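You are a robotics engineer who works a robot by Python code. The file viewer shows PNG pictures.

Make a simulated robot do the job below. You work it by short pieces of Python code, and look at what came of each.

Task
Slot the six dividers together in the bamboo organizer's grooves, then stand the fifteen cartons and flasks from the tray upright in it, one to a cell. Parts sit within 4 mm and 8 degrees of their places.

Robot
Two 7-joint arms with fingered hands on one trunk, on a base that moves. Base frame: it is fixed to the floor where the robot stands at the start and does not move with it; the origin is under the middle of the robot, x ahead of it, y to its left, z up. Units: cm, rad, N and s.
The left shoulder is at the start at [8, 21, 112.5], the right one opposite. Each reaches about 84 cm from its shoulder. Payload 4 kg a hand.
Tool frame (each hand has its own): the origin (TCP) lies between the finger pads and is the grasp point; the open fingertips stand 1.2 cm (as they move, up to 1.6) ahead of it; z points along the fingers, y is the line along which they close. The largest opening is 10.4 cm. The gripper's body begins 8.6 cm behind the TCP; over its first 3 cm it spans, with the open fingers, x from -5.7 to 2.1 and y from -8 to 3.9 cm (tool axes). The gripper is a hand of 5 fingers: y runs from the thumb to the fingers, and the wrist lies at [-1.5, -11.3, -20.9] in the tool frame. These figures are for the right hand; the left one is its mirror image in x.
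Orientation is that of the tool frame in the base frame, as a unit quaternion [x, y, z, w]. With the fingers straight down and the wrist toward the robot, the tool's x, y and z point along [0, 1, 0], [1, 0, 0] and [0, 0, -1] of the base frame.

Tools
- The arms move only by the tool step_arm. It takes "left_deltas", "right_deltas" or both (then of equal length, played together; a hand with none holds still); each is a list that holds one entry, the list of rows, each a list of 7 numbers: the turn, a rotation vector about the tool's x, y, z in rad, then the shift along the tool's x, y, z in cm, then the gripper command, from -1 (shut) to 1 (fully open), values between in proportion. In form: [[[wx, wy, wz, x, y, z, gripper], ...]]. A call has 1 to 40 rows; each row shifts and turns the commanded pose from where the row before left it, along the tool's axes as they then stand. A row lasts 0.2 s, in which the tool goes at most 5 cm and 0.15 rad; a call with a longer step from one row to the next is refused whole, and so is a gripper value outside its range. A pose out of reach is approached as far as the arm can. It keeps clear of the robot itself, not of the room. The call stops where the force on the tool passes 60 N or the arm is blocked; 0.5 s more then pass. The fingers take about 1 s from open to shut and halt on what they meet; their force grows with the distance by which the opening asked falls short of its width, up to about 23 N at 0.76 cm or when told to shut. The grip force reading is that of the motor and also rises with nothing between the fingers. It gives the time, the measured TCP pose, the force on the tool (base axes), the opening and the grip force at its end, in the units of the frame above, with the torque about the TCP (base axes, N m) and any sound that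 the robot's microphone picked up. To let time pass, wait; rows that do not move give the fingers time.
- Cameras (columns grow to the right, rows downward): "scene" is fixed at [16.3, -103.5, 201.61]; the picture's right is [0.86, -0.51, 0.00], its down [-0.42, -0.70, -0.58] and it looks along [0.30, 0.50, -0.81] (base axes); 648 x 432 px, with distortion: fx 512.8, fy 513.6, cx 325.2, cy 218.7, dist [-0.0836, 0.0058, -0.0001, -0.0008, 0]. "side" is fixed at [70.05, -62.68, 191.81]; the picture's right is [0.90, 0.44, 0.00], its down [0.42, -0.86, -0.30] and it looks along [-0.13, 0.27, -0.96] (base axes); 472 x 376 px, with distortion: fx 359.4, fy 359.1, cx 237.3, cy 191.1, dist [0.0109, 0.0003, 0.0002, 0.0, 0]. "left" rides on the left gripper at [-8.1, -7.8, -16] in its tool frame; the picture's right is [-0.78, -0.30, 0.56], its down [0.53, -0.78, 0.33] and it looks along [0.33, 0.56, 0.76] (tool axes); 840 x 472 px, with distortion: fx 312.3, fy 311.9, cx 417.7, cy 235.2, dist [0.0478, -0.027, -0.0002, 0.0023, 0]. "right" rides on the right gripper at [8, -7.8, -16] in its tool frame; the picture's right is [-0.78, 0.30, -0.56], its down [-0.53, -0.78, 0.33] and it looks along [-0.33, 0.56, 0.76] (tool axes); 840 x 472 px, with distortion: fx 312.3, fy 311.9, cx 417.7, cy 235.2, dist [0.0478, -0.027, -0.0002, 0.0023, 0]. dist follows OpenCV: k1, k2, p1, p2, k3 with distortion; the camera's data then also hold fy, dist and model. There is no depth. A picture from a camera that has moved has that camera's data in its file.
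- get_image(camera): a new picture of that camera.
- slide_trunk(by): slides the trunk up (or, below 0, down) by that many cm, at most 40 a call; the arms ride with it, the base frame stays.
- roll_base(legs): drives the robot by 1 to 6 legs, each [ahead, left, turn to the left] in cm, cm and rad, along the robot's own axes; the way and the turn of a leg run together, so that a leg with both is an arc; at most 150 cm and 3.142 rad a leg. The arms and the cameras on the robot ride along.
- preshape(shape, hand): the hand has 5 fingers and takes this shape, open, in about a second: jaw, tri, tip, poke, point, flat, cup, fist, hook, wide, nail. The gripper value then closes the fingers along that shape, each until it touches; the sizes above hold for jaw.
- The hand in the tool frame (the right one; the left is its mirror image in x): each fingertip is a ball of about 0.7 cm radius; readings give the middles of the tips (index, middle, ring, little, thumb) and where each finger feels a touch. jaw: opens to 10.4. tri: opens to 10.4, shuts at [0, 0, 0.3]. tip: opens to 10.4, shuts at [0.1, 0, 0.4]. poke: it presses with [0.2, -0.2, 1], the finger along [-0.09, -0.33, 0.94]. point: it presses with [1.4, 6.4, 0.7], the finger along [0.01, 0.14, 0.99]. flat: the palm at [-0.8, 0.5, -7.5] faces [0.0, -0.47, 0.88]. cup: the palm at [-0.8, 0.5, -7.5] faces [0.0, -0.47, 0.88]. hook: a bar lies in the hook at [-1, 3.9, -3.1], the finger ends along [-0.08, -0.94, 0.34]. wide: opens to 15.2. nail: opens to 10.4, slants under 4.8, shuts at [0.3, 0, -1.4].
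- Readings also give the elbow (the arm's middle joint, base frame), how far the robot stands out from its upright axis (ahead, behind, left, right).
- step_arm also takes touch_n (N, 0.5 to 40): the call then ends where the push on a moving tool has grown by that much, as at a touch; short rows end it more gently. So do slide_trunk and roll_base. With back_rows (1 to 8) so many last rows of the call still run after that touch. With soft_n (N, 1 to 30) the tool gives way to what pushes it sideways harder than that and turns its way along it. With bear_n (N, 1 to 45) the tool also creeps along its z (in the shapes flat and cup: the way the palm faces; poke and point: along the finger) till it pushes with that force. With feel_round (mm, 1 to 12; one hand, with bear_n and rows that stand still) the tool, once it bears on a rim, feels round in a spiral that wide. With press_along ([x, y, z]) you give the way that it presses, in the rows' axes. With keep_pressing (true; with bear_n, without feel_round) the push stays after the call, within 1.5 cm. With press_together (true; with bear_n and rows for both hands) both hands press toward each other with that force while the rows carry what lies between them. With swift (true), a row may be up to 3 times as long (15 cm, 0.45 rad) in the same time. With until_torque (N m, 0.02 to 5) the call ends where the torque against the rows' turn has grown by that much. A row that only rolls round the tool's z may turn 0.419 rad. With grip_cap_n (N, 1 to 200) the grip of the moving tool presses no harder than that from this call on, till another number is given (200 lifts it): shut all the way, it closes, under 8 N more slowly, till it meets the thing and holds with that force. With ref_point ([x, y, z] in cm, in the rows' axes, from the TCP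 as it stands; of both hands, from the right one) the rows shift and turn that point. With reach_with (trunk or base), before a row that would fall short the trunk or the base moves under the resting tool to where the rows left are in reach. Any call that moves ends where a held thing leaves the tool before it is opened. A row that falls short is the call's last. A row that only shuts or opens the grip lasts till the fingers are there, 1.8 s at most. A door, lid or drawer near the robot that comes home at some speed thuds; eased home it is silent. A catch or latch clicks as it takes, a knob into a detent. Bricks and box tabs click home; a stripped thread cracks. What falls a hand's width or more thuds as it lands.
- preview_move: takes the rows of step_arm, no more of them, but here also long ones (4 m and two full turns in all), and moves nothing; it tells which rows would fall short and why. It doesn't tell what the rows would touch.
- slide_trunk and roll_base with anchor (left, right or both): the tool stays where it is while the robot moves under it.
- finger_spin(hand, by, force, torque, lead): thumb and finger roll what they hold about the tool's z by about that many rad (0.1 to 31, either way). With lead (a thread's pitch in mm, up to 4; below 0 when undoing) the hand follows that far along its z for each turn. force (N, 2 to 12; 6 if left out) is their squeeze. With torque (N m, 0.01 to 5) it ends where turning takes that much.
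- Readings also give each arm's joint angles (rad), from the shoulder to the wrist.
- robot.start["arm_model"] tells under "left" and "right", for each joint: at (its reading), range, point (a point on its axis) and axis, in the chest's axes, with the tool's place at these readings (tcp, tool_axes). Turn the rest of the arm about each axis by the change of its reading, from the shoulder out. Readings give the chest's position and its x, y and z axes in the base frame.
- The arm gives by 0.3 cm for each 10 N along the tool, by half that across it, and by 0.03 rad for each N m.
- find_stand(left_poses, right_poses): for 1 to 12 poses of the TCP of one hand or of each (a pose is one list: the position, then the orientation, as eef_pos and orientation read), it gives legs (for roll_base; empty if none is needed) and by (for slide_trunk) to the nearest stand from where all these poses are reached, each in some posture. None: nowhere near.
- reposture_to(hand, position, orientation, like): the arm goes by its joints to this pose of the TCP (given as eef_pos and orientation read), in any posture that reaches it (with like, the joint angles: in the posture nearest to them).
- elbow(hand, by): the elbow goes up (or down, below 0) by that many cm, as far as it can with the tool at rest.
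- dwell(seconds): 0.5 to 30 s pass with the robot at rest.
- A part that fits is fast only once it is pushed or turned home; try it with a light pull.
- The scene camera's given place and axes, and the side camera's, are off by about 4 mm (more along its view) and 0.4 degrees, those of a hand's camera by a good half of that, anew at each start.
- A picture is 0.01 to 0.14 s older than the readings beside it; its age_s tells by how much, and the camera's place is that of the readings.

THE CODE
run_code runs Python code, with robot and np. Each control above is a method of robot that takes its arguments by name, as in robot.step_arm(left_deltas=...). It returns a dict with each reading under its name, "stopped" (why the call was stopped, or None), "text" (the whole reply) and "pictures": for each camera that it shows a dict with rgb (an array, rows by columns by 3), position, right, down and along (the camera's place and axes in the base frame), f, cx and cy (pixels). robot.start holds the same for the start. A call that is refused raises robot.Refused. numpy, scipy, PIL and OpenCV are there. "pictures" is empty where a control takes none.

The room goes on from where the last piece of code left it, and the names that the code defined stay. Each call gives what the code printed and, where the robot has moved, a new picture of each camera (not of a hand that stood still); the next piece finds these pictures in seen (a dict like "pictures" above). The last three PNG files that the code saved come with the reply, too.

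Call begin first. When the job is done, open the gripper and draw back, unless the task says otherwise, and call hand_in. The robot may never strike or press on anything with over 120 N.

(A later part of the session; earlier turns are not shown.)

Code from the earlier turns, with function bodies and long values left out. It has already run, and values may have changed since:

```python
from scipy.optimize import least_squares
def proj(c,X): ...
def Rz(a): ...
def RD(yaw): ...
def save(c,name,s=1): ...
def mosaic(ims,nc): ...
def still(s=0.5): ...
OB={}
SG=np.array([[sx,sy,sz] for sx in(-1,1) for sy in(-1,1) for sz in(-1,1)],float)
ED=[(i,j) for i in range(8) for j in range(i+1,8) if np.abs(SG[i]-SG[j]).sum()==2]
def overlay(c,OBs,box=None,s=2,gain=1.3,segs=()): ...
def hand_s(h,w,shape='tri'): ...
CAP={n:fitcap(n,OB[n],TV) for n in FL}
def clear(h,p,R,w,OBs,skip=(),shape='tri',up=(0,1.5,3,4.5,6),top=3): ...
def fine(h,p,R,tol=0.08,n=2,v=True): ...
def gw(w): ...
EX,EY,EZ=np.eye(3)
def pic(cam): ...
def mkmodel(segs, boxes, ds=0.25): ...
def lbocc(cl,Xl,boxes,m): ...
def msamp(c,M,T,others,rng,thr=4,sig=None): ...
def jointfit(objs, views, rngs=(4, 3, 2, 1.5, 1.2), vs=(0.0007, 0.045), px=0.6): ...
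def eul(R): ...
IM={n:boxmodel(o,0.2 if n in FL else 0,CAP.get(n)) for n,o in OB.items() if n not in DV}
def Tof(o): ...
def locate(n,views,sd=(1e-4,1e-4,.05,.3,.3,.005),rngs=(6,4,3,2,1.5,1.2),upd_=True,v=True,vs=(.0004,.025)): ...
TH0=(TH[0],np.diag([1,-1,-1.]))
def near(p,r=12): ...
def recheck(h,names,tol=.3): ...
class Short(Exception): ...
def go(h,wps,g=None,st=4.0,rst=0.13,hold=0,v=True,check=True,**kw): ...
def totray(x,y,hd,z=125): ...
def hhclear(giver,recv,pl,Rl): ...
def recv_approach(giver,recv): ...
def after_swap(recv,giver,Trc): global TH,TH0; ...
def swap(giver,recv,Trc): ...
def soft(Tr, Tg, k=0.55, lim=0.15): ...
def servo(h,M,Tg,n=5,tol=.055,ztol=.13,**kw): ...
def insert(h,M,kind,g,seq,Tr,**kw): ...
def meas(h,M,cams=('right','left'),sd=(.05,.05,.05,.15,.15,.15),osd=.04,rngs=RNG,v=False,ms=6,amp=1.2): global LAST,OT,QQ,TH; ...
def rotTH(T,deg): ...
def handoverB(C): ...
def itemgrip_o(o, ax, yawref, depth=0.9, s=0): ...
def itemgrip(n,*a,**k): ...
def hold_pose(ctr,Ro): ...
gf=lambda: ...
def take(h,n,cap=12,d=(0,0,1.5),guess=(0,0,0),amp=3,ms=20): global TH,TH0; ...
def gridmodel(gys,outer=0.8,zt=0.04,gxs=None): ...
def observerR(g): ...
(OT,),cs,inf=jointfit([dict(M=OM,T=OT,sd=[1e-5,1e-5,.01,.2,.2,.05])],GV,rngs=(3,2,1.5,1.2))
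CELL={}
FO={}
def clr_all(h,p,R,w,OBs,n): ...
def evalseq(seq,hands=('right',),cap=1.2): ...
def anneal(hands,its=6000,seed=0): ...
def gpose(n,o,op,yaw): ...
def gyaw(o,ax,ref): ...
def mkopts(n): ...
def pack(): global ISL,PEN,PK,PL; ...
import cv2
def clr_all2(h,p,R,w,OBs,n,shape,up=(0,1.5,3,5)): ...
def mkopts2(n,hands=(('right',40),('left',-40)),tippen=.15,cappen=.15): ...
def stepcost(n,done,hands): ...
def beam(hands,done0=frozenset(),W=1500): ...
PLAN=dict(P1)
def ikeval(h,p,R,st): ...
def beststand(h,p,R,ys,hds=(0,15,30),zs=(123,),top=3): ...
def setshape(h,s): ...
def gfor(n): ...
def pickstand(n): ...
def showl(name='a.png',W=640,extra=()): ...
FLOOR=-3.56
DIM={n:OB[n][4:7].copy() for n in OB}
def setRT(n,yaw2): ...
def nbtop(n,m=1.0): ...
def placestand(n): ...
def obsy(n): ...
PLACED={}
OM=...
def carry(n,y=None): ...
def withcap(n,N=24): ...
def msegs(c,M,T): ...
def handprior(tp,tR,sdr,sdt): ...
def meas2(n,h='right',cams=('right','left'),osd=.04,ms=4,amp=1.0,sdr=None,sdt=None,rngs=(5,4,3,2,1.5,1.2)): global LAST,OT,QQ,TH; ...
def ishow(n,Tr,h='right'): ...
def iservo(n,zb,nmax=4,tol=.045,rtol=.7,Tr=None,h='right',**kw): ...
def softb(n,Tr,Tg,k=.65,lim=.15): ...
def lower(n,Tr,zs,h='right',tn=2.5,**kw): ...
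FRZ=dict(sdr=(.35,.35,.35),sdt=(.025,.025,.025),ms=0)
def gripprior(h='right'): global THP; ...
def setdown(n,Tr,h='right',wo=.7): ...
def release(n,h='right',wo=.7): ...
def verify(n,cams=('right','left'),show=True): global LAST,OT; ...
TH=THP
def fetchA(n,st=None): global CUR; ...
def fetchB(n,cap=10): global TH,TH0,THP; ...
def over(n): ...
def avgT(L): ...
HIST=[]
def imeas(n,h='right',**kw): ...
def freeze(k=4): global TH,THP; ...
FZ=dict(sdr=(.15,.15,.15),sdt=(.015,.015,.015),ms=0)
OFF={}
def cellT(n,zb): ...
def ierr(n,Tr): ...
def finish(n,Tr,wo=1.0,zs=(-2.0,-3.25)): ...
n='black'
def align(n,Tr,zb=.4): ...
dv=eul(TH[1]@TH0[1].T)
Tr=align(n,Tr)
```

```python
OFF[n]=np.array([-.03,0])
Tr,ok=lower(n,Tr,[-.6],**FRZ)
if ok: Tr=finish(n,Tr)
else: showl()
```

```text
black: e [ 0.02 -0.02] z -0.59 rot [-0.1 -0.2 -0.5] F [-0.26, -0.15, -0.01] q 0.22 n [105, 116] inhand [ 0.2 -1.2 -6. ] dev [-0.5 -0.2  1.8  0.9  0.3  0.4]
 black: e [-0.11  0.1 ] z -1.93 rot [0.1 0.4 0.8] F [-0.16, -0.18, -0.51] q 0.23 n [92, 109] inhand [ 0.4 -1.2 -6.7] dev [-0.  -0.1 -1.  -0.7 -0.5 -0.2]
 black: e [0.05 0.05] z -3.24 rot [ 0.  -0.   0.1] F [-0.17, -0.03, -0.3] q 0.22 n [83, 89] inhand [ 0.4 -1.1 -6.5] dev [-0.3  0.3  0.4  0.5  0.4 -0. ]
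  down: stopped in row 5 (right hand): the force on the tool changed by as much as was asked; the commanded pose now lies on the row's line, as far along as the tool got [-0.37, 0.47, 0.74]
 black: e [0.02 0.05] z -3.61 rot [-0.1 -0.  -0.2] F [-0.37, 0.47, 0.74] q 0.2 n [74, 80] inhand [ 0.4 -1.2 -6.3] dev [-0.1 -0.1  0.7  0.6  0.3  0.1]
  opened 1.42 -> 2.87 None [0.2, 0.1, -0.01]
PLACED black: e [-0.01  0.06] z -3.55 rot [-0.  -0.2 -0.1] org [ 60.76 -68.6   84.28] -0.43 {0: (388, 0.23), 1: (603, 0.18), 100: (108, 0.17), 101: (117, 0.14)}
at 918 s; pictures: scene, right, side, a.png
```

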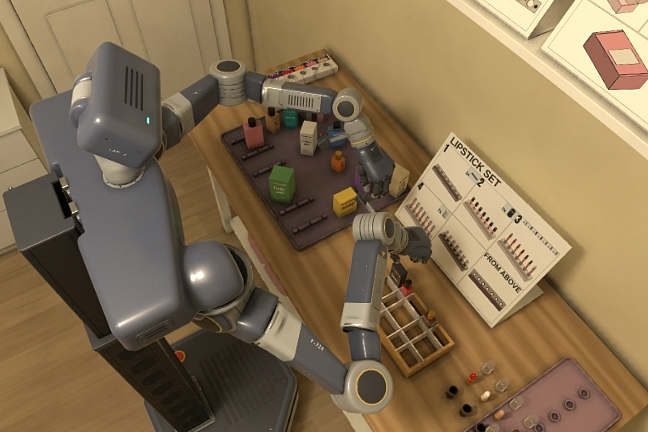

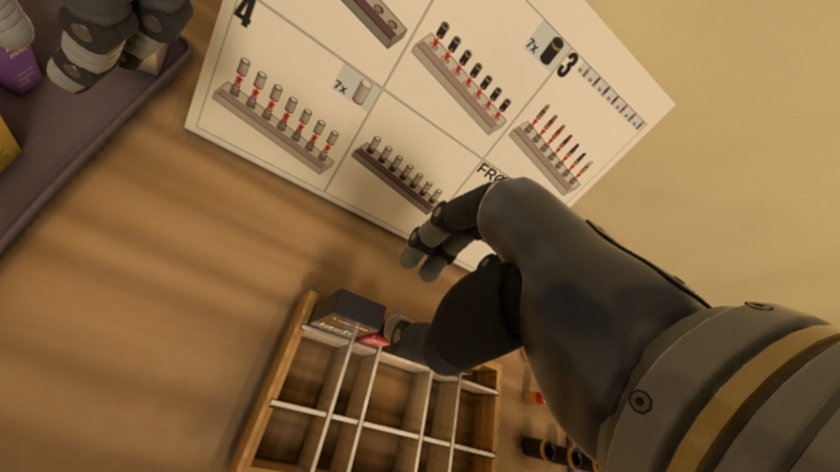

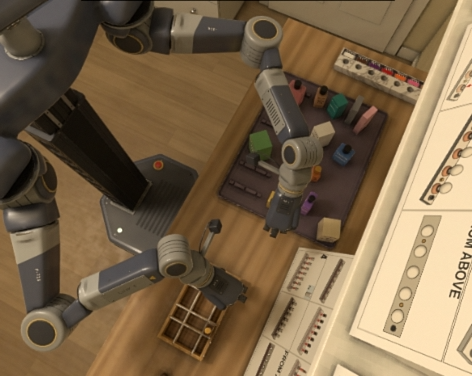

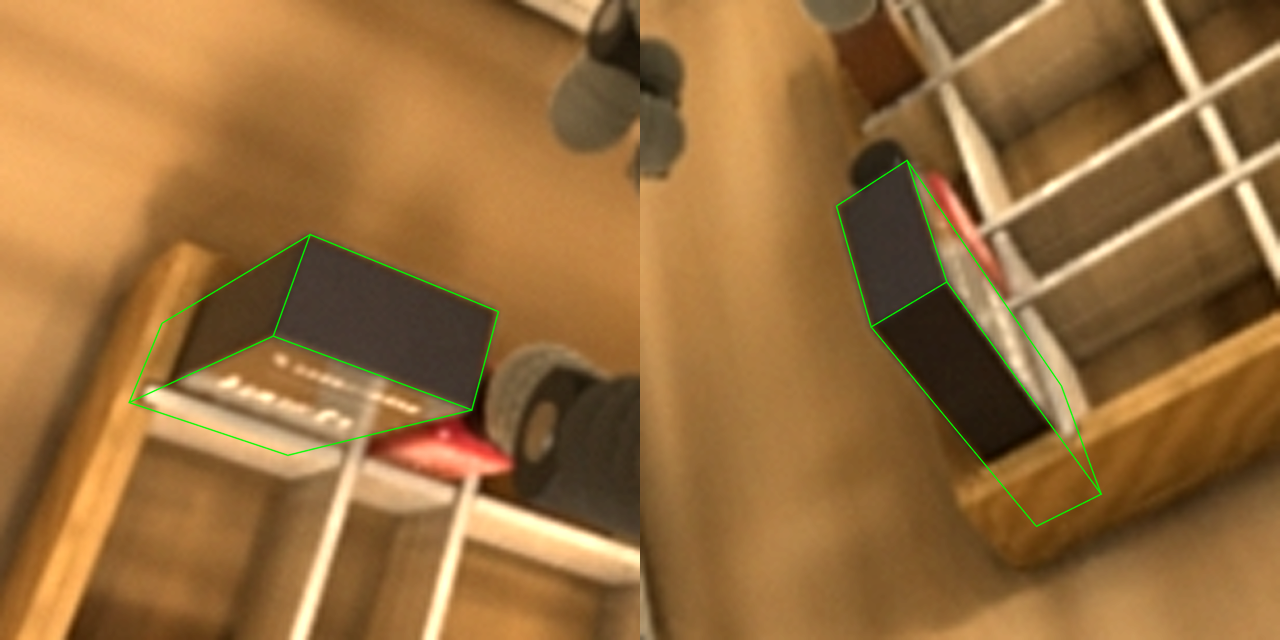

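```python
totray(13,-5,10,124)
VW=[]
def look(p,yaw):
    go('right',[(np.array(p,float),RD(yaw))],v=False);still();VW.append(pic('right'))
for p,yw in [((72,-24,99),70),((78,-18,98),20),((76,-16,98),-20),((78,-6,99),60),((70,2,100),80),((62,0,99),20),((62,3,99),70)]:
    try: look(p,yw)
    except Short as e: print('short',p,yw,e)
save(mosaic([cv2.resize(c['rgb'],(630,354)) for c in VW]+[np.zeros((354,630,3),np.uint8)]*(len(VW)%2),2),'a.png')
```

```text
drive None [ 12.61   -4.88   10.027 123.9  ]
at 944 s; pictures: scene, right, left, side, a.png
```

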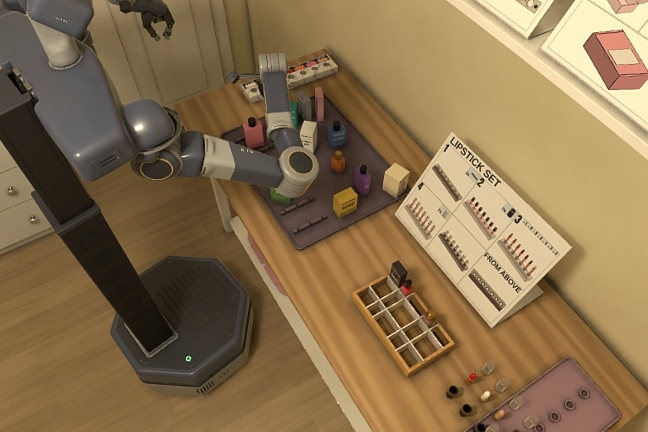

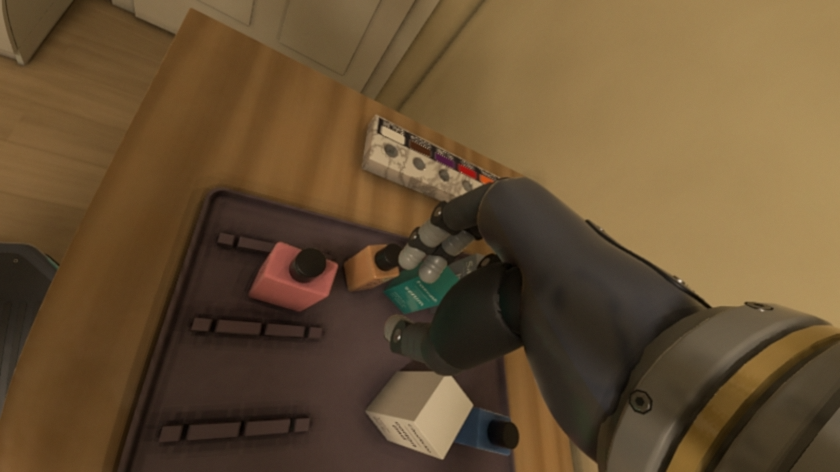

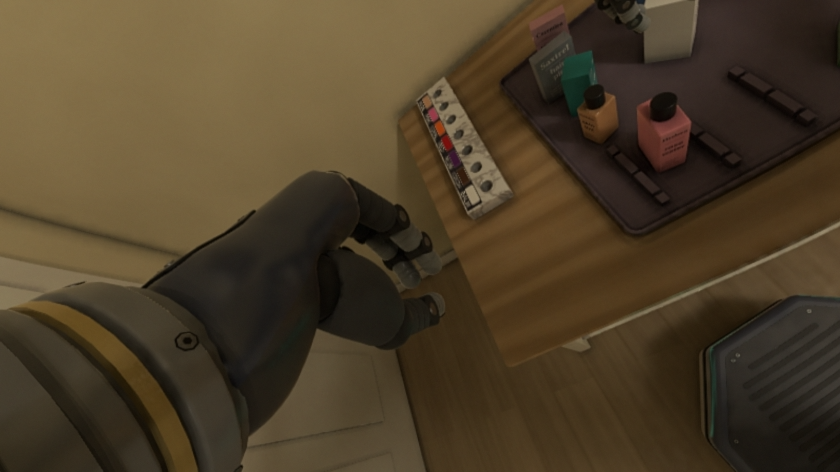

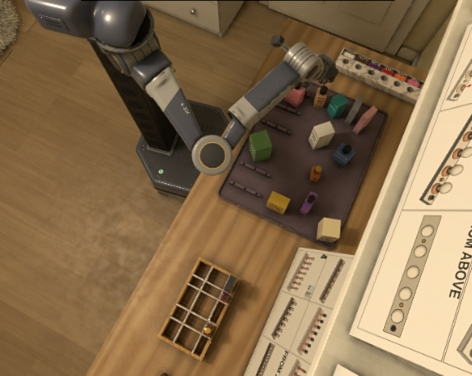

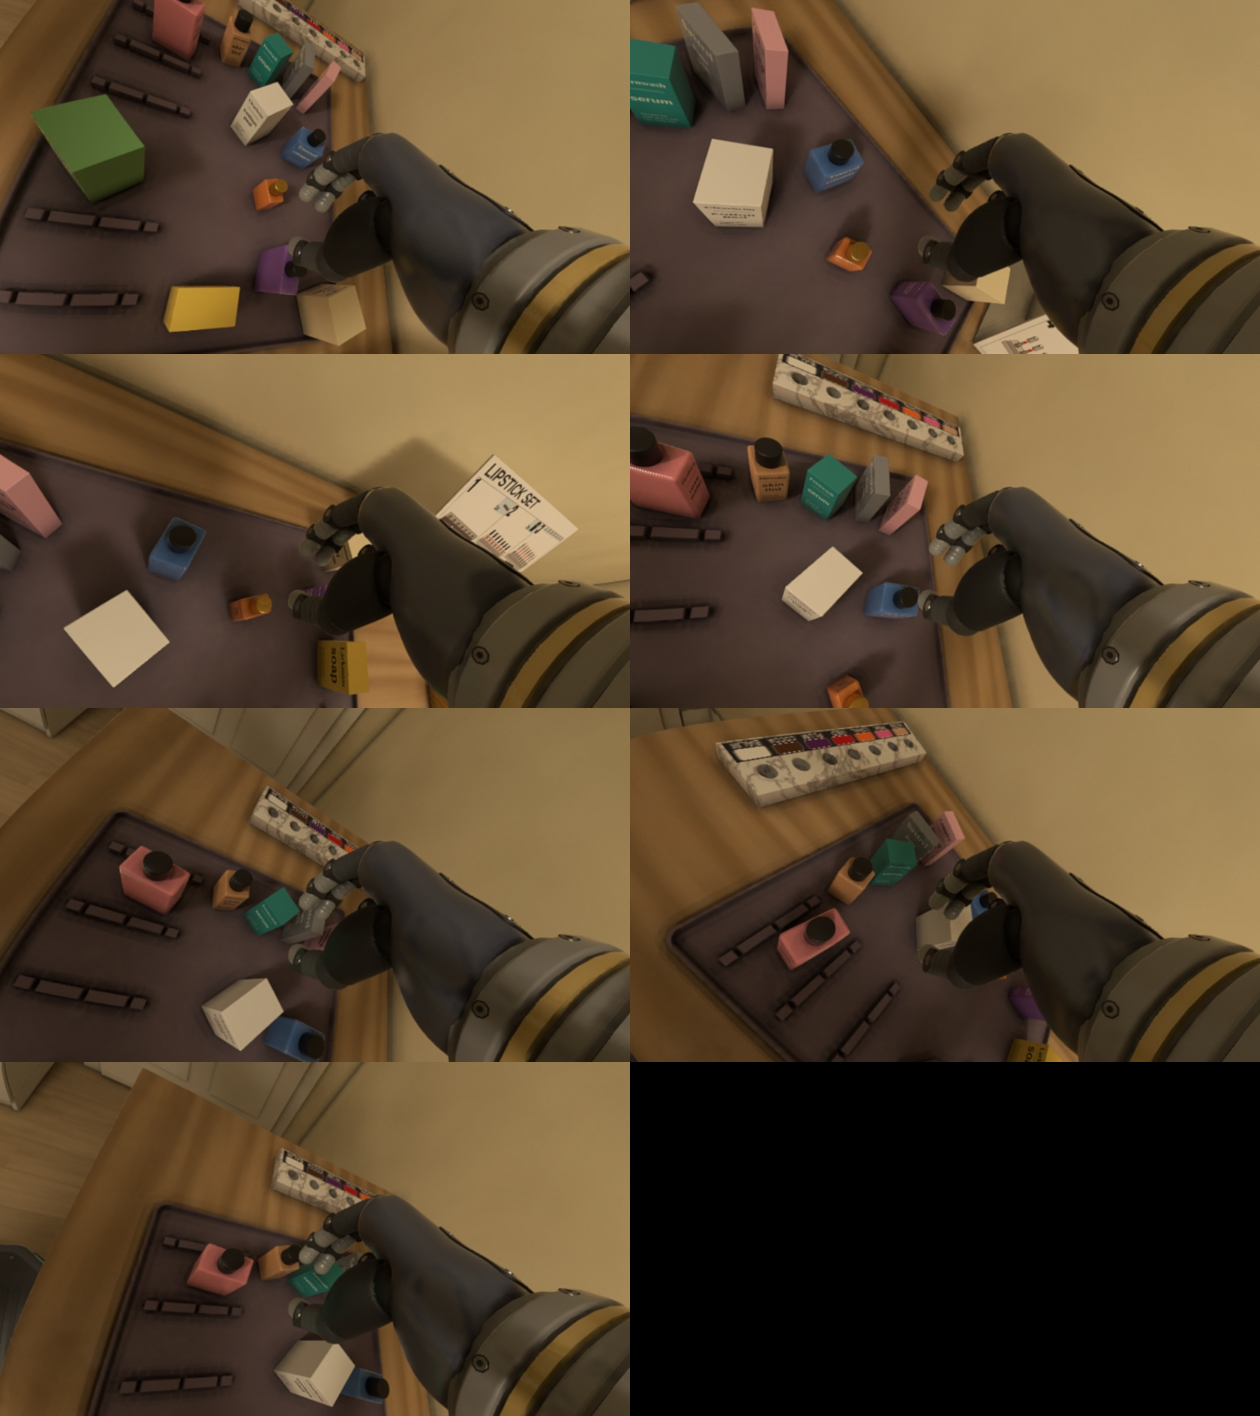

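```python
def flasksegs(th):
    w,d,h,r,rb,rc,ch=th;hs=np.array([w,d,h])/2;segs=[];E3=np.eye(3)
    for i,j in ED:
        m=(SG[i]+SG[j])/2;ks=[k for k in range(3) if m[k]!=0];ax=[k for k in range(3) if m[k]==0][0];rr=rb if m[2]<0 else r
        n1,n2=E3[ks[0]]*m[ks[0]],E3[ks[1]]*m[ks[1]];nn=lambda t:n1*np.cos(np.radians(np.clip(t,0,90)))+n2*np.sin(np.radians(np.clip(t,0,90)))
        c0=m*hs-(n1+n2)*rr;L=hs[ax]-r*.8
        for t in range(0,91,15): segs.append((c0+rr*nn(t)-E3[ax]*L,c0+rr*nn(t)+E3[ax]*L,nn(t-7.5),nn(t+7.5),0))
    u_=lambda t:np.array([np.cos(t),np.sin(t),0.]);N=24
    for k in range(N):
        a=2*np.pi*k/N
        segs.append((rc*u_(a)+[0,0,hs[2]+.3],rc*u_(a)+[0,0,hs[2]+ch-.15],u_(a-np.pi/N),u_(a+np.pi/N),0))
        t_=u_(a+np.pi/2)*.12;segs.append((rc*u_(a)-t_+[0,0,hs[2]+ch],rc*u_(a)+t_+[0,0,hs[2]+ch],EZ,u_(a),0))
    return segs
def flaskmodel(th):
    w,d,h,r,rb,rc,ch=th;hs=np.array([w,d,h])/2;q=rc*.69
    M=mkmodel(flasksegs(th),[(-hs+r*.32,hs-r*.32),((-q,-q,hs[2]-.2),(q,q,hs[2]+ch-.03))],0.25)
    M['boxes']=np.vstack([M['boxes'],[[(-rc*.92,-rc*.37,hs[2]-.2),(rc*.92,rc*.37,hs[2]+ch-.03)],[(-rc*.37,-rc*.92,hs[2]-.2),(rc*.37,rc*.92,hs[2]+ch-.03)]]])
    M['occ']=np.array([(-hs+r*.1,hs-r*.1),((-rc,-rc,hs[2]),(rc,rc,hs[2]+ch))]);M['sil']=True;M['th']=np.array(th);return M
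def msegs(c,M,T):
    p,R=T;cl=(c['position']-p)@R;out=[]
    for A,B,n1,n2,mode in M['segs']:
        m=(np.array(A)+B)/2;v=cl-m;f1=v@n1>0;f2=v@n2>0
        if mode==0 and 'occ' in M and (M.get('sil') or m[2]>M['boxes'][1,0,2]+.3) and f1==f2: continue
        if ((f1 or f2) if mode<2 else (f1 and f2)) and not lbocc(cl,(m+v/np.linalg.norm(v)*.03)[None],M['boxes'],-0.004)[0]: out.append((p+R@A,p+R@B))
    return out
def occM(k): return dict(IM[k],boxes=IM[k].get('occ',IM[k]['boxes']))
ks=list(OB)
Ts,VWc,inf=jointfit([dict(M=IM[k],T=Tof(OB[k]),sd=(1e-4,1e-4,.03,.2,.2,.02)) for k in ks],VW,(4,3,2,1.5,1.2),vs=(.0007,.05))
print({k:(T[0]-Tof(OB[k])[0]).round(2).tolist() for k,T in zip(ks,Ts)})
def fitflask(n,views,T):
    th=np.r_[DIM[n],.33,.25,CAP[n]];th0=th.copy();pos=np.r_[T[0][:2],np.arctan2(T[1][1,0],T[1][0,0])];oth=[(occM(k),Tof(OB[k])) for k in OB if k!=n]
    mk=lambda th,pos:(np.r_[pos[:2],80.5+th[2]/2],Rz(np.degrees(pos[2])))
    for rng in(3,2,1.5,1.2,1.2):
        M=flaskmodel(th);T=mk(th,pos);sid=M['P'][:,13].astype(int);A=np.array([s[0] for s in M['segs']]);B=np.array([s[1] for s in M['segs']])
        fr=((M['P'][:,:3]-A[sid])*(B-A)[sid]).sum(1)/((B-A)[sid]**2).sum(1);S=[(c,msamp(c,M,T,oth,rng)) for c in views];S=[x for x in S if x[1] is not None]
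        def res(x):
            sg=flasksegs(x[:7]);A=np.array([s[0] for s in sg]);B=np.array([s[1] for s in sg]);P=A[sid]+fr[:,None]*(B-A)[sid];T=mk(x[:7],x[7:])
            return np.concatenate([((proj(c,T[0]+P[s[0]]@T[1].T)-s[1])*s[2]).sum(1)*np.sqrt(s[3]) for c,s in S]+[(x[:7]-th0)/np.array([.1,.1,.2,.1,.15,.1,.2])*.4])
        r=least_squares(res,np.r_[th,pos],loss='cauchy',f_scale=max(.3,rng/4),diff_step=None,max_nfev=6);th,pos=r.x[:7],r.x[7:]
    print(n,th.round(2),'was',th0.round(2),'cell',np.round(CELL[n][2:4],2),'pos',pos.round(2),len(r.fun),np.median(np.abs(r.fun)).round(2));return th,pos
FT={}
for n in('orange','tan','blue','purple','rose'): FT[n]=fitflask(n,VWc,Ts[ks.index(n)])
```

```text
{'white': [-0.02, 0.03, 0.02], 'teal': [-0.02, 0.03, 0.03], 'grey': [-0.0, 0.04, -0.0], 'pinkbox': [-0.02, 0.03, -0.01], 'purple': [-0.05, -0.0, -0.0], 'orange': [-0.03, 0.02, 0.01], 'blue': [-0.02, 0.04, 0.01], 'tan': [-0.01, -0.02, 0.01], 'yellow': [-0.01, 0.02, -0.01], 'cream': [-0.04, 0.01, -0.0], 'green': [0.01, 0.05, -0.0], 'rose': [0.04, 0.0, 0.03]}
orange [3.55 2.43 5.18 0.3  0.35 0.97 2.09] was [3.51 2.36 5.15 0.33 0.25 0.96 2.12] cell [3.79 2.58] pos [ 74.51 -16.63  -1.25] 315 0.09
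tan [3.58 3.21 6.99 0.35 0.33 1.14 2.06] was [3.52 3.15 6.96 0.33 0.25 1.16 2.06] cell [3.79 3.44] pos [65.58  9.08 -1.29] 514 0.12
blue [5.09 3.63 6.72 0.49 0.62 1.13 1.94] was [4.9  3.55 6.52 0.33 0.25 1.16 2.  ] cell [3.79 5.16] pos [80.01 -6.97 -0.22] 630 0.12
purple [5.38 2.41 8.25 0.34 0.32 0.9  2.03] was [5.35 2.29 8.17 0.33 0.25 0.92 2.06] cell [5.62 2.58] pos [ 76.25 -27.23  -1.67] 272 0.1
rose [5.36 3.18 8.77 0.26 0.29 1.16 2.02] was [5.35 3.14 8.72 0.33 0.25 1.16 2.12] cell [5.62 3.44] pos [57.37  6.12 -0.18] 595 0.11
at 944 s; pictures: none, as the robot has not moved
```

```python
th=FT['blue'][0];FT['blue']=(np.array([5.0,3.6,6.64,.38,.42,th[5],th[6]+.04]),FT['blue'][1])
for n,(th,pos) in FT.items():
    IM[n]=flaskmodel(th);DIM[n]=th[:3].copy();CAP[n]=(th[5],th[6]);OB[n]=np.r_[pos[:2],80.5,pos[2],th[:3]];FO[n]=np.r_[FO[n][:4],th[:3]]
    op=PLAN[n];op['w']=2*th[5] if op['cap'] else (th[1] if op['ax']==0 else th[0])
for n in FT: print(n,locate(n,VWc,upd_=False,v=False,rngs=(2,1.5,1.2)))
def orgclear(n,wo=.8,h='right'):
    op=PLAN[n];p,R=gpose(n,FO[n],op,op['yaw2']);out=[]
    for w in(op['w'],op['w']+wo):
        S=hand_s(h,w,op['shape']);X=(p+S[:,:3]@R.T-OT[0])@OT[1];b=OM['boxes'];q=np.maximum(b[None,:,0]-X[:,None],X[:,None]-b[None,:,1])
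        out.append(round(float((np.linalg.norm(np.maximum(q,0),axis=2).min(1)-S[:,3]).min()),2))
    return out,clear(h,p,R,op['w']+wo,{k:FO[k] for k in PLACED},shape=op['shape'])
PLAN['orange']=dict(PLAN['orange'],dep=.6)
print(FO['orange'],orgclear('orange'))
n='orange';fetchA(n)
```

```text
orange (array([ 0.001, -0.003, -0.   ,  0.031]), 310, 0.15)
tan (array([-0.003, -0.001,  0.   ,  0.049]), 507, 0.17)
blue (array([0.012, 0.   , 0.001, 0.058]), 634, 0.2)
purple (array([ 0.001,  0.004, -0.   , -0.006]), 265, 0.2)
rose (array([ 0.001,  0.003, -0.   , -0.191]), 587, 0.19)
[ 56.501 -63.159  80.702  -0.008   3.553   2.43    5.176] ([-0.18, 0.09], [(2.83, 'black'), (3.44, 'red'), (8.41, 'brown')])
orange (0.55, np.float64(-17.0), 0, 124, np.float64(0.62), [0.2, 1.1, -1.5, 1.1, 0.7, -0.9, 0.7], [46.0, -45.0, 110.0])
drive None [ 12.82  -16.8     0.458 124.6  ]
trunk None 124.05
right p=[ 74.74 -16.59  98.06] err=[-0.22 -0.03  0.01] [ 0.  -0.   0.2] F=[0.2, -0.2, 0.2] w=3.7 q=[ 0.2  1.3 -1.3  1.3  0.8 -1.2  0.7] elb=[ 48. -47. 115.] stop=None
  recheck ['purple', 'orange', 'blue'] suspect: []
  orange: moved [ 0.07 -0.13 -0.   -0.14] n=91 q=0.11
  clear [(3.01, 'purple'), (5.01, 'blue'), (7.91, 'white')]
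fine right [ 74.63 -16.79  88.91] err [-0.05  0.03 -0.03] [ 0.01 -0.06 -0.1 ]
  recheck ['purple', 'orange', 'blue'] suspect: []
  orange: moved [-0.14  0.06 -0.    0.44] n=73 q=0.1
at 959 s; pictures: scene, right, left, side, a.png
```

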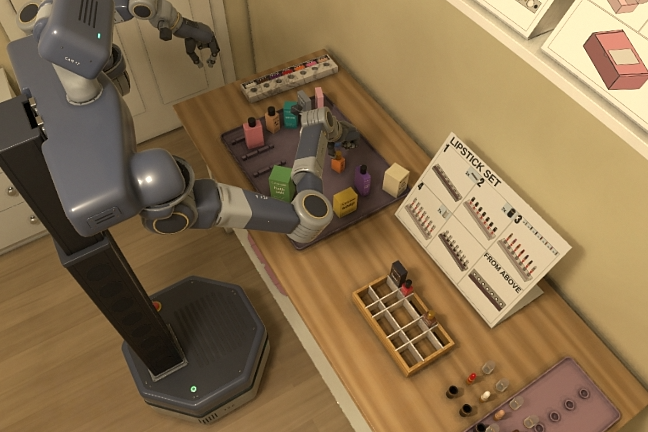

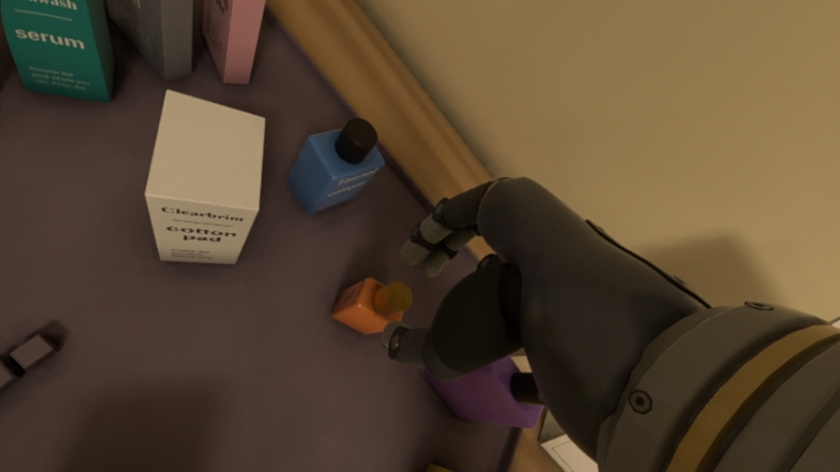

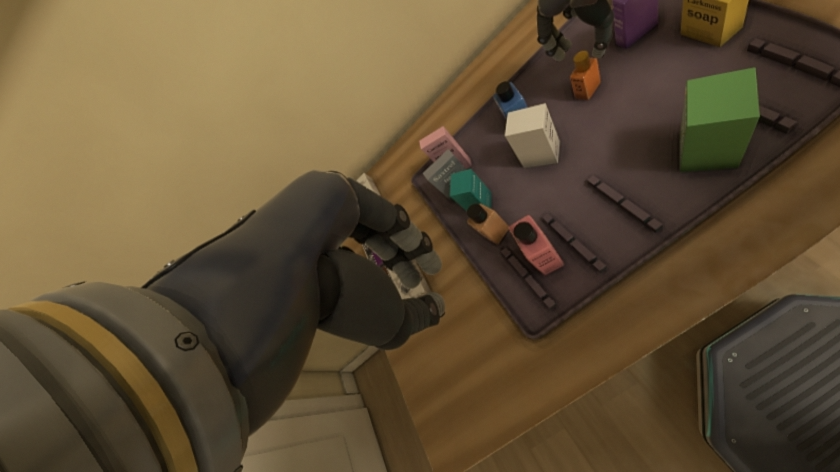

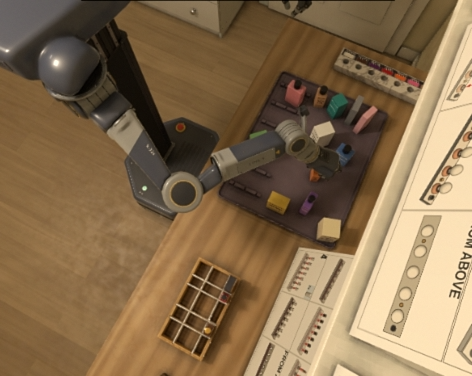

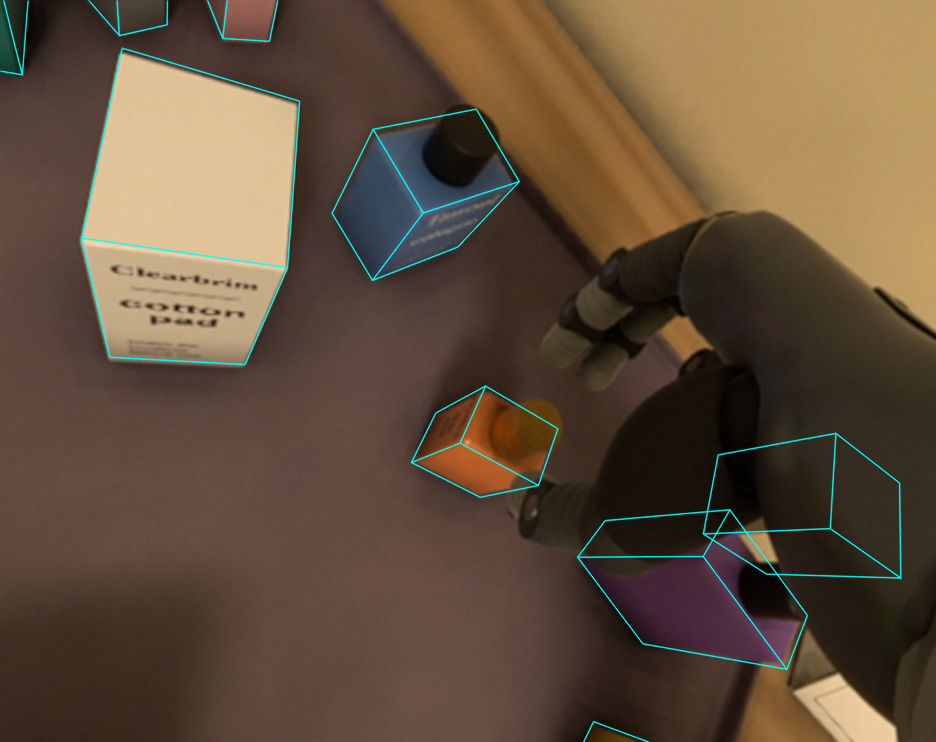

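```python
PLAN['orange']=dict(PLAN['orange'],dep=.3);print(orgclear('orange'))
fetchB(n,cap=9)
dv=eul(TH[1]@TH0[1].T)
if np.abs(dv).max()>7: raise Short('turned in hand')
Tr=carry(n);Tr=align(n,Tr);showl()
```

```text
([0.09, 0.3], [(2.87, 'black'), (3.48, 'red'), (8.51, 'brown')])
fine right [ 74.42 -16.83  85.38] err [ 0.03  0.13 -0.01] [-0.25 -0.06  0.  ]
  tips [ 0.8   2.61  0.44 -0.86  2.58  0.34 -0.03 -2.71  0.26] stop None
  orange: moved [-0.03 -0.07 -0.   -0.12] n=49 q=0.14
  grip 1.89 9.0
  prior [ 0.11 -0.08  2.29] rz -3.2 was -0.0 touch [[0.95, 0.99, 0.43], [-0.82, 1.09, 0.26], None, None, [-0.02, -1.2, 0.35]]
in hand [-0.01 -0.14  2.39] [ 0.8 -1.4 -3.5] {0: (48, 0.12)} score 40 [0.23 0.34 0.94 0.05 0.04 0.04]
F [0.07, -0.06, -0.01] T [0.0, -0.01, -0.01]
place stand [(np.float64(0.55), -40, np.float64(0.58)), (np.float64(0.55), -44, np.float64(0.62)), (np.float64(0.55), -48, np.float64(0.62))]
drive None [ 12.9   -40.3     0.229 123.9  ]
 orange: e [ 0.16 -0.04] z 4.27 rot [ 0.2 -0.1 -0.6] F [-0.05, -0.29, -0.09] q 0.19 n [50, 31] inhand [ 0.8 -1.3 -2.8] dev [ 0.5 -2.2 -0.1 -1.3 -1.1  0.3]
  org [ 60.69 -68.58  84.28] -0.37
 orange: e [0.03 0.04] z 0.45 rot [ 0.   0.6 -0.5] F [0.26, 0.15, 0.26] q 0.27 n [48, 21] inhand [ 0.9 -0.9 -2.4] dev [ 0.6 -1.5  0.1 -1.2 -1.1  0.1]
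 orange: e [0.03 0.04] z 0.46 rot [-0.   0.6 -0.3] F [0.03, 0.61, -0.3] q 0.25 n [48, 21] inhand [ 1.  -0.8 -2.5] dev [ 0.7 -1.5  0.  -1.2 -1.   0.1]
 orange: e [0.05 0.04] z 0.45 rot [ 0.   0.4 -0.3] F [-0.01, 0.19, -0.59] q 0.22 n [50, 22] inhand [ 0.9 -1.  -2.6] dev [ 0.  -0.1  0.   0.  -0.2 -0. ]
 orange: e [-0.01 -0.08] z 0.30 rot [-0.  -0.  -0.3] F [-0.23, 0.1, -0.36] q 0.31 n [49, 23] inhand [ 0.9 -1.  -2.6] dev [-0.2 -0.1  0.   0.2 -0.   0.3]
 orange: e [-0.   -0.01] z 0.31 rot [-0.2  0.   0.2] F [0.16, -0.07, -0.31] q 0.6 n [50, 25] inhand [ 1.1 -1.  -2.6] dev [ 1.   0.2  0.   1.3 -0.1 -0.3]
at 989 s; pictures: scene, right, left, side, b.png, a.png
```

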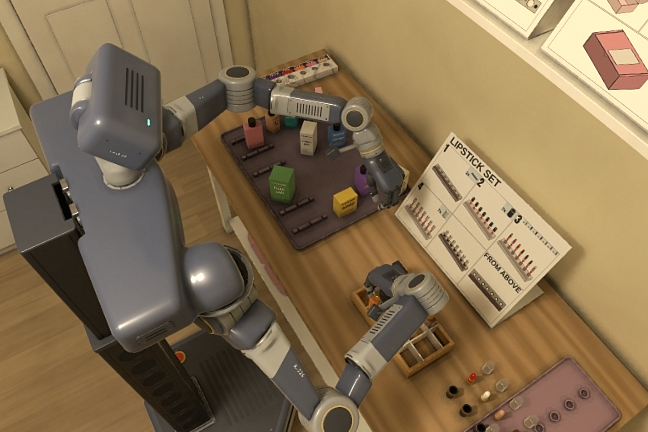

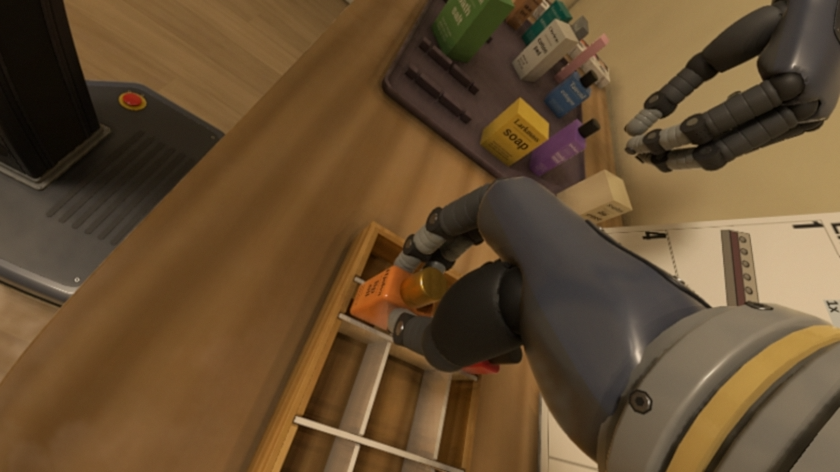

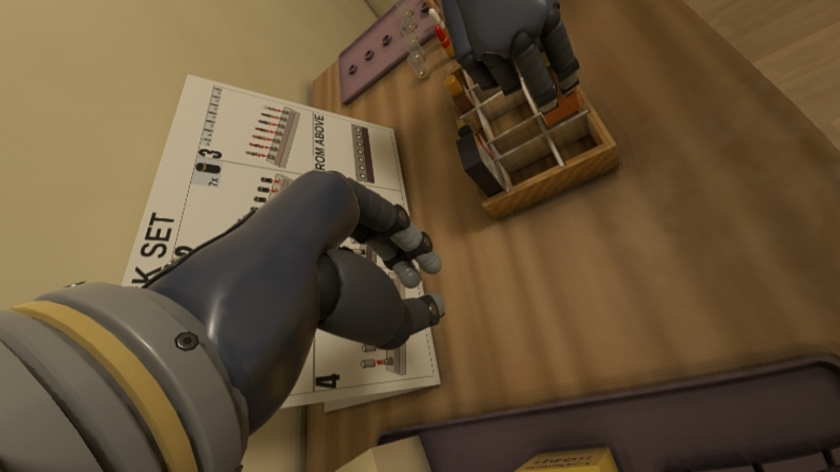

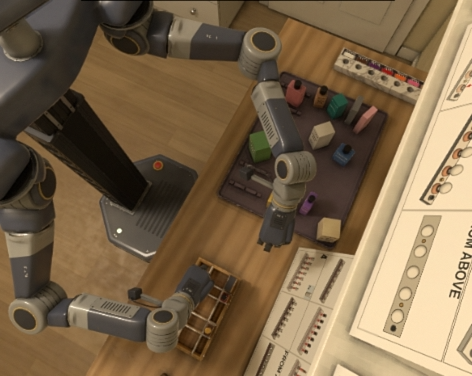

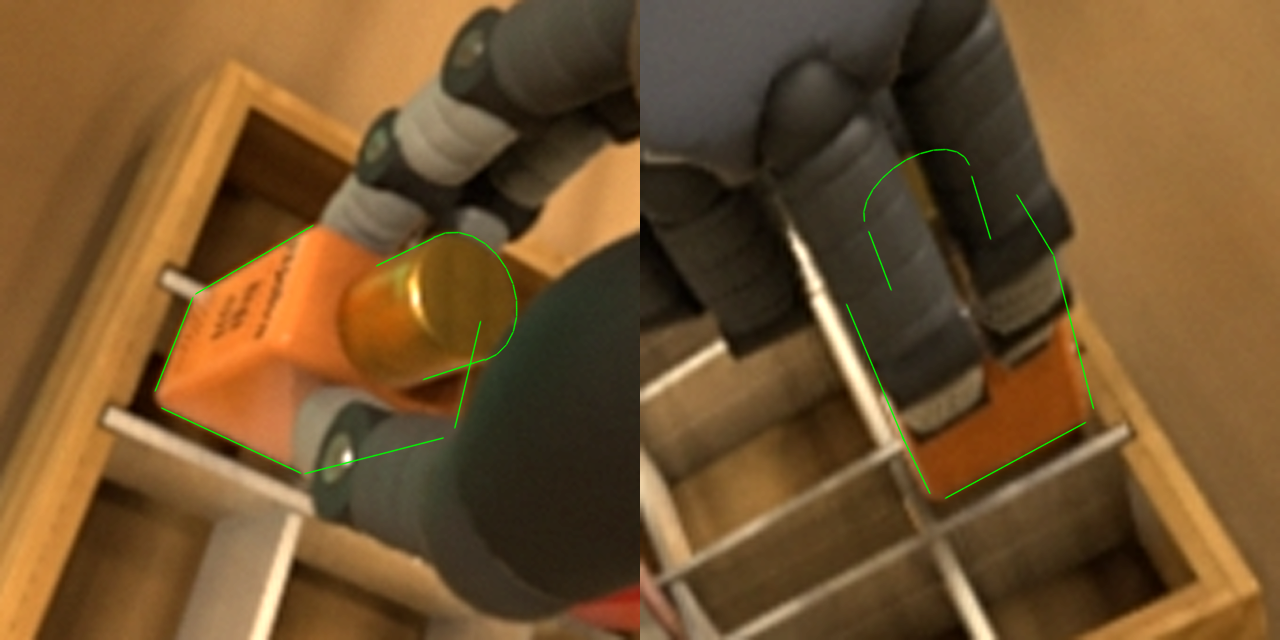

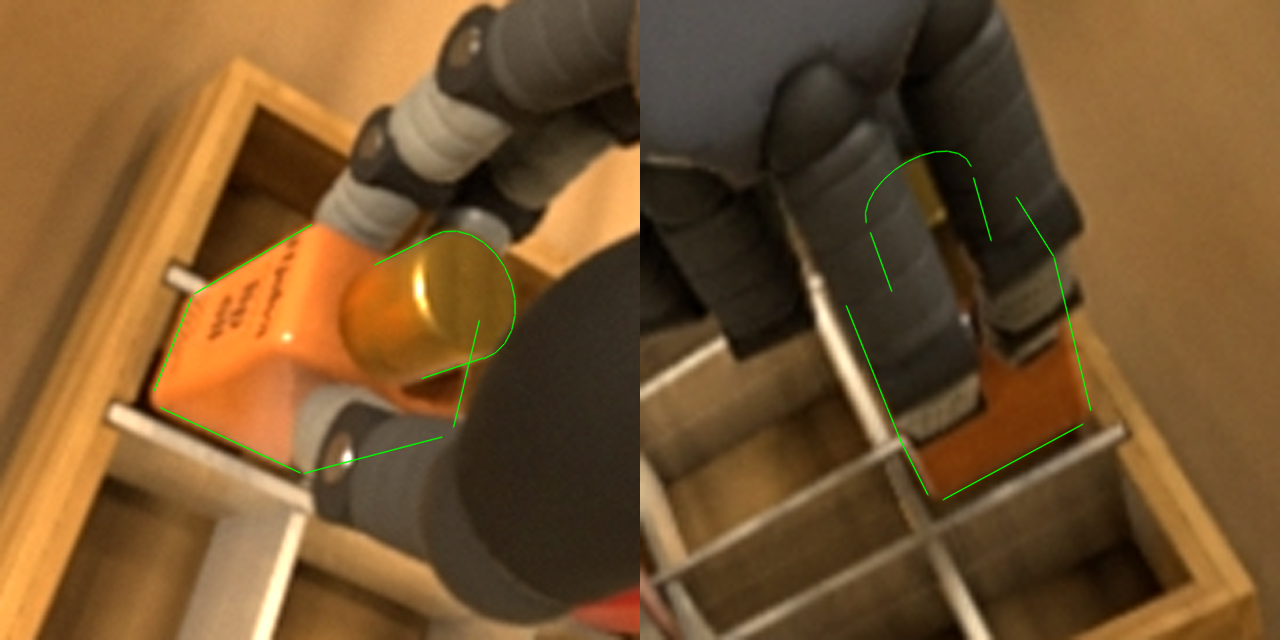

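```python
MID=dict(sdr=(.7,.5,1.),sdt=(.06,.05,.03),ms=3,amp=.6)
def enter(n,tries=1):
    Tr=imeas(n,**MID);freeze(1);Tr=iservo(n,.3,nmax=3,tol=.045,Tr=Tr,**FRZ)
    Tr,ok=lower(n,Tr,[-.6],**FRZ);showl();return Tr,ok
Tr,ok=enter(n)
if ok: freeze(1);Tr=finish(n,Tr)
```

```text
orange: e [-0.07 -0.06] z 0.31 rot [-1.   0.5  0.5] F [-0.16, 0.07, -0.56] q 0.21 n [48, 25] inhand [ 1.9 -0.5 -2.9] dev [ 1.4  0.9 -0.3  0.8  0.   0. ]
 orange: e [0.01 0.03] z 0.31 rot [-0.   0.1  0.1] F [-0.11, -0.13, -0.21] q 0.18 n [50, 25] inhand [ 1.9 -0.5 -2.9] dev [ 0.2  0.3 -0.2 -0.1  0.1  0. ]
 orange: e [-0.1  -0.03] z -0.64 rot [0.4 0.1 0. ] F [-0.12, 0.08, -0.69] q 0.55 n [29, 14] inhand [ 1.5 -0.4 -2.9] dev [-0.9  0.5 -0.   0.3 -0.2  0.4]
 orange: e [-0.08 -0.01] z -1.95 rot [0.3 0.2 0.1] F [0.31, 0.52, 0.0] q 0.31 n [25] inhand [ 1.5 -0.4 -2.9] dev [-0.2  0.1 -0.  -0.2 -0.6  0.3]
 orange: e [-0.01  0.02] z -3.25 rot [0.4 0.2 0. ] F [0.01, -0.27, -0.88] q 0.29 n [18] inhand [ 1.5 -0.4 -2.9] dev [-0.2  0.1 -0.  -0.5 -0.6  0.1]
  down: stopped in row 5 (right hand): the force on the tool changed by as much as was asked; the commanded pose now lies on the row's line, as far along as the tool got [0.23, -0.33, 0.06]
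 orange: e [-0.02  0.09] z -3.54 rot [0.2 0.3 0. ] F [0.23, -0.33, 0.06] q 0.38 n [19] inhand [ 1.6 -0.4 -2.9] dev [ 0.1  0.1 -0.1 -0.7 -0.2 -0.2]
  opened 1.79 -> 3.36 None [0.02, -0.17, 0.22]
PLACED orange: e [0.07 0.08] z -3.56 rot [-0.1 -0.1  0.6] org [ 60.68 -68.59  84.26] -0.34 {0: (475, 0.28), 1: (568, 0.18), 100: (49, 0.26), 101: (44, 0.18)}
at 1003 s; pictures: scene, right, side, a.png
```

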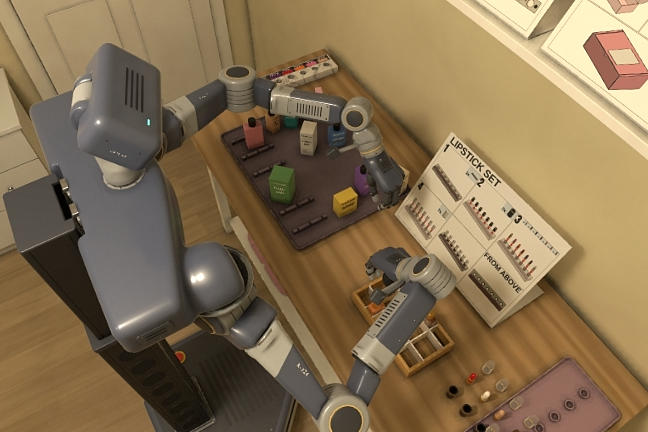

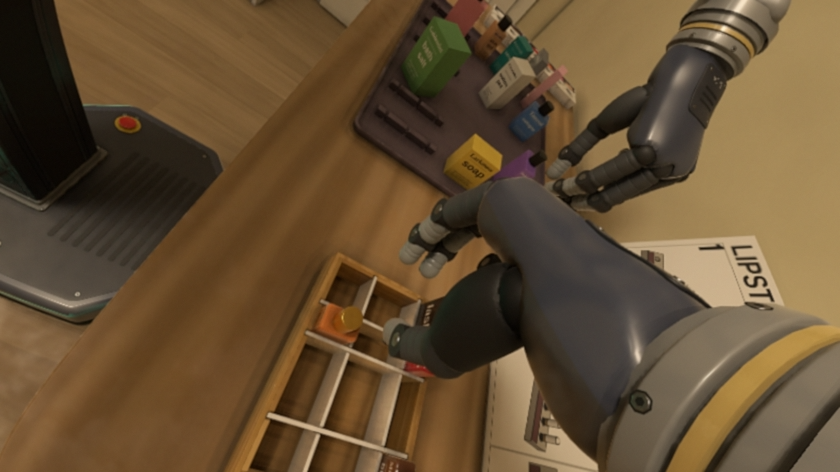

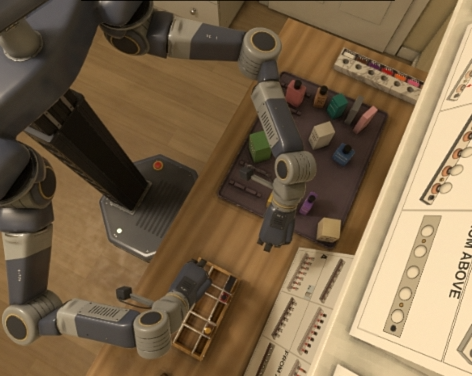

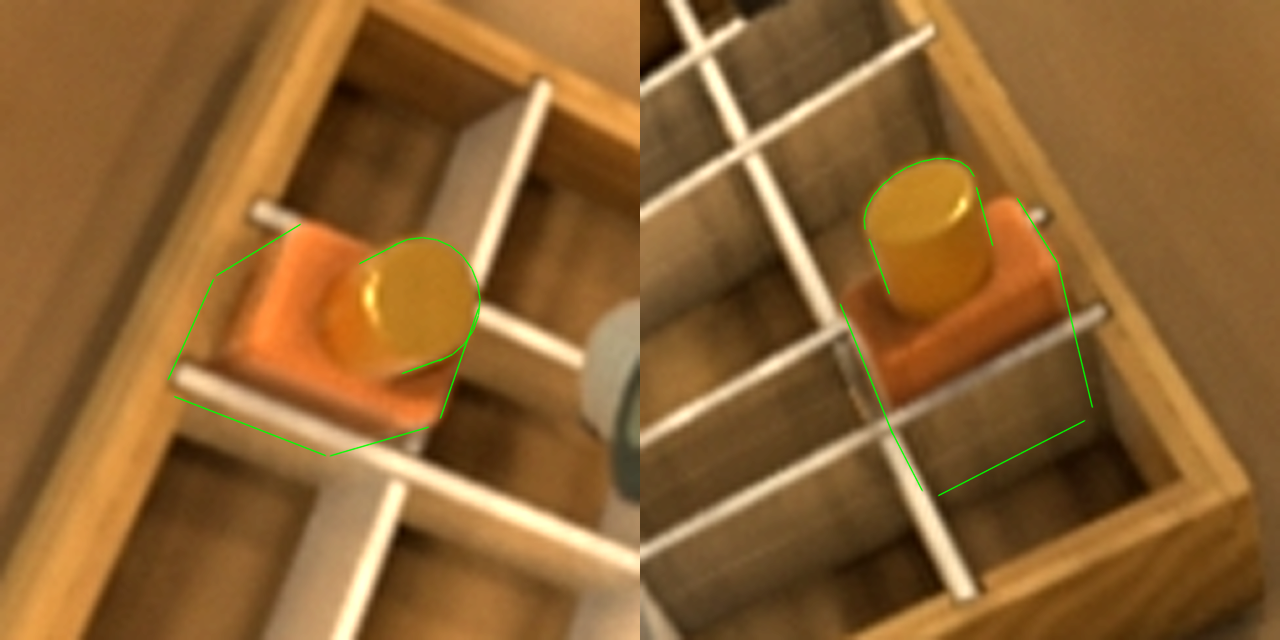

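```python
def approach(h,n,gf,w=1.3,hs=(13,3.2),via=()):
    pg,Rg=gf()[:2];sh=PLAN[n]['shape']
    go(h,list(via)+[(pg+[0,0,hs[0]],Rg)],g=gw(w));still();b1=recheck(h,near(pg))
    r=locate(n,[pic(h)]);pg,Rg=gf()[:2];cl=clear(h,pg,Rg,w,OB,(n,),shape=sh);print('  clear',cl)
    c=pic(h);save(overlay(c,OB,(100,60,620,472),1.5),'c.png')
    if b1 or r is None or r[2]>.4 or (cl and cl[0][0]<.6): raise Short('look first')
    go(h,[(pg+[0,0,hs[1]],Rg)],st=1.2,v=False);fine(h,pg+[0,0,hs[1]],Rg,tol=.12,n=1);b2=recheck(h,near(pg));r=locate(n,[pic(h)])
    c=pic(h);save(overlay(c,OB,(100,60,620,472),1.5),'c.png')
    if b2 or r is None or r[2]>.4: raise Short('look first')
def align(n,Tr,zb=.4):
    HIST[:]=[TH];Tr=iservo(n,zb,Tr=Tr,nmax=2,tol=.06,rtol=1.0);freeze(2);return Tr
def bring(n,cap=10,st=None):
    print('place clearance',orgclear(n));fetchA(n,st);fetchB(n,cap=cap)
    if np.abs(eul(TH[1]@TH0[1].T)).max()>7: raise Short('turned in hand')
    Tr=carry(n);Tr=align(n,Tr);showl();return Tr
n='yellow';Tr=bring(n)
```

```text
place clearance ([1.22, 1.32], [(2.05, 'orange'), (4.14, 'brown'), (4.19, 'red')])
yellow (0.55, np.float64(-31.0), 0, 124, np.float64(0.67), [0.3, 1.1, -1.3, 0.9, 1.6, -1.1, -1.1], [45.0, -61.0, 109.0])
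drive None [ 13.12  -30.94    0.057 123.89 ]
right p=[ 67.9  -30.97  99.39] err=[-0.07  0.01  0.13] [-0.2 -0.2 -0.3] F=[-0.3, 0.0, -0.2] w=4.68 q=[ 0.3  1.3 -1.2  1.1  1.6 -1.3 -0.9] elb=[ 48. -62. 114.] stop=None
  recheck ['purple', 'yellow'] suspect: []
  yellow: moved [-0.13 -0.09  0.    0.59] n=184 q=0.14
  clear [(2.56, 'purple'), (9.13, 'cream'), (10.96, 'green')]
fine right [ 67.8  -31.02  90.35] err [-0.1  -0.03 -0.03] [ 0.17  0.03 -0.14]
  recheck ['purple', 'yellow'] suspect: []
  yellow: moved [ 0.13  0.04 -0.   -0.13] n=141 q=0.16
fine right [ 67.85 -31.11  86.7 ] err [-0.02  0.09 -0.18] [-0.08  0.08  0.24]
  tips [ 0.83  3.16  0.38 -0.87  3.16  0.41  0.07 -3.17  0.31] stop None
  yellow: moved [0.04 0.01 0.   0.23] n=128 q=0.14
  grip 2.94 9.8
  prior [ 0.03 -0.15  2.74] rz 0.7 was -0.2 touch [[0.77, 1.63, 0.43], [-0.9, 1.61, 0.45], None, None, [0.04, -1.91, 0.29]]
in hand [-0.01 -0.1   2.77] [-0.9  0.1  0.5] {0: (128, 0.18)} score 97 [0.15 0.14 0.18 0.04 0.05 0.04]
F [-0.11, 0.21, -0.41] T [0.02, 0.0, -0.01]
place stand [(np.float64(0.4), -60, np.float64(0.4)), (np.float64(0.39), -44, np.float64(0.4)), (np.float64(0.39), -52, np.float64(0.39))]
drive None [ 12.9   -59.96    0.115 123.79 ]
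 yellow: e [ 0.05 -0.26] z 4.71 rot [-0.8  0.6  0.5] F [-0.07, -0.3, -0.72] q 0.28 n [119, 147] inhand [-0.1 -0.6  0.2] dev [-0.  -1.  -0.2 -1.1  0.   0.9]
  org [ 60.69 -68.46  84.26] -0.47
 yellow: e [0.03 0.05] z 0.34 rot [-0.   0.5  0.1] F [0.08, -0.32, -0.8] q 0.39 n [116, 141] inhand [-0.  -0.7  0.1] dev [-0.  -1.1 -0.3 -1.  -0.1  1.1]
at 1044 s; pictures: scene, right, left, side, c.png, a.png
```

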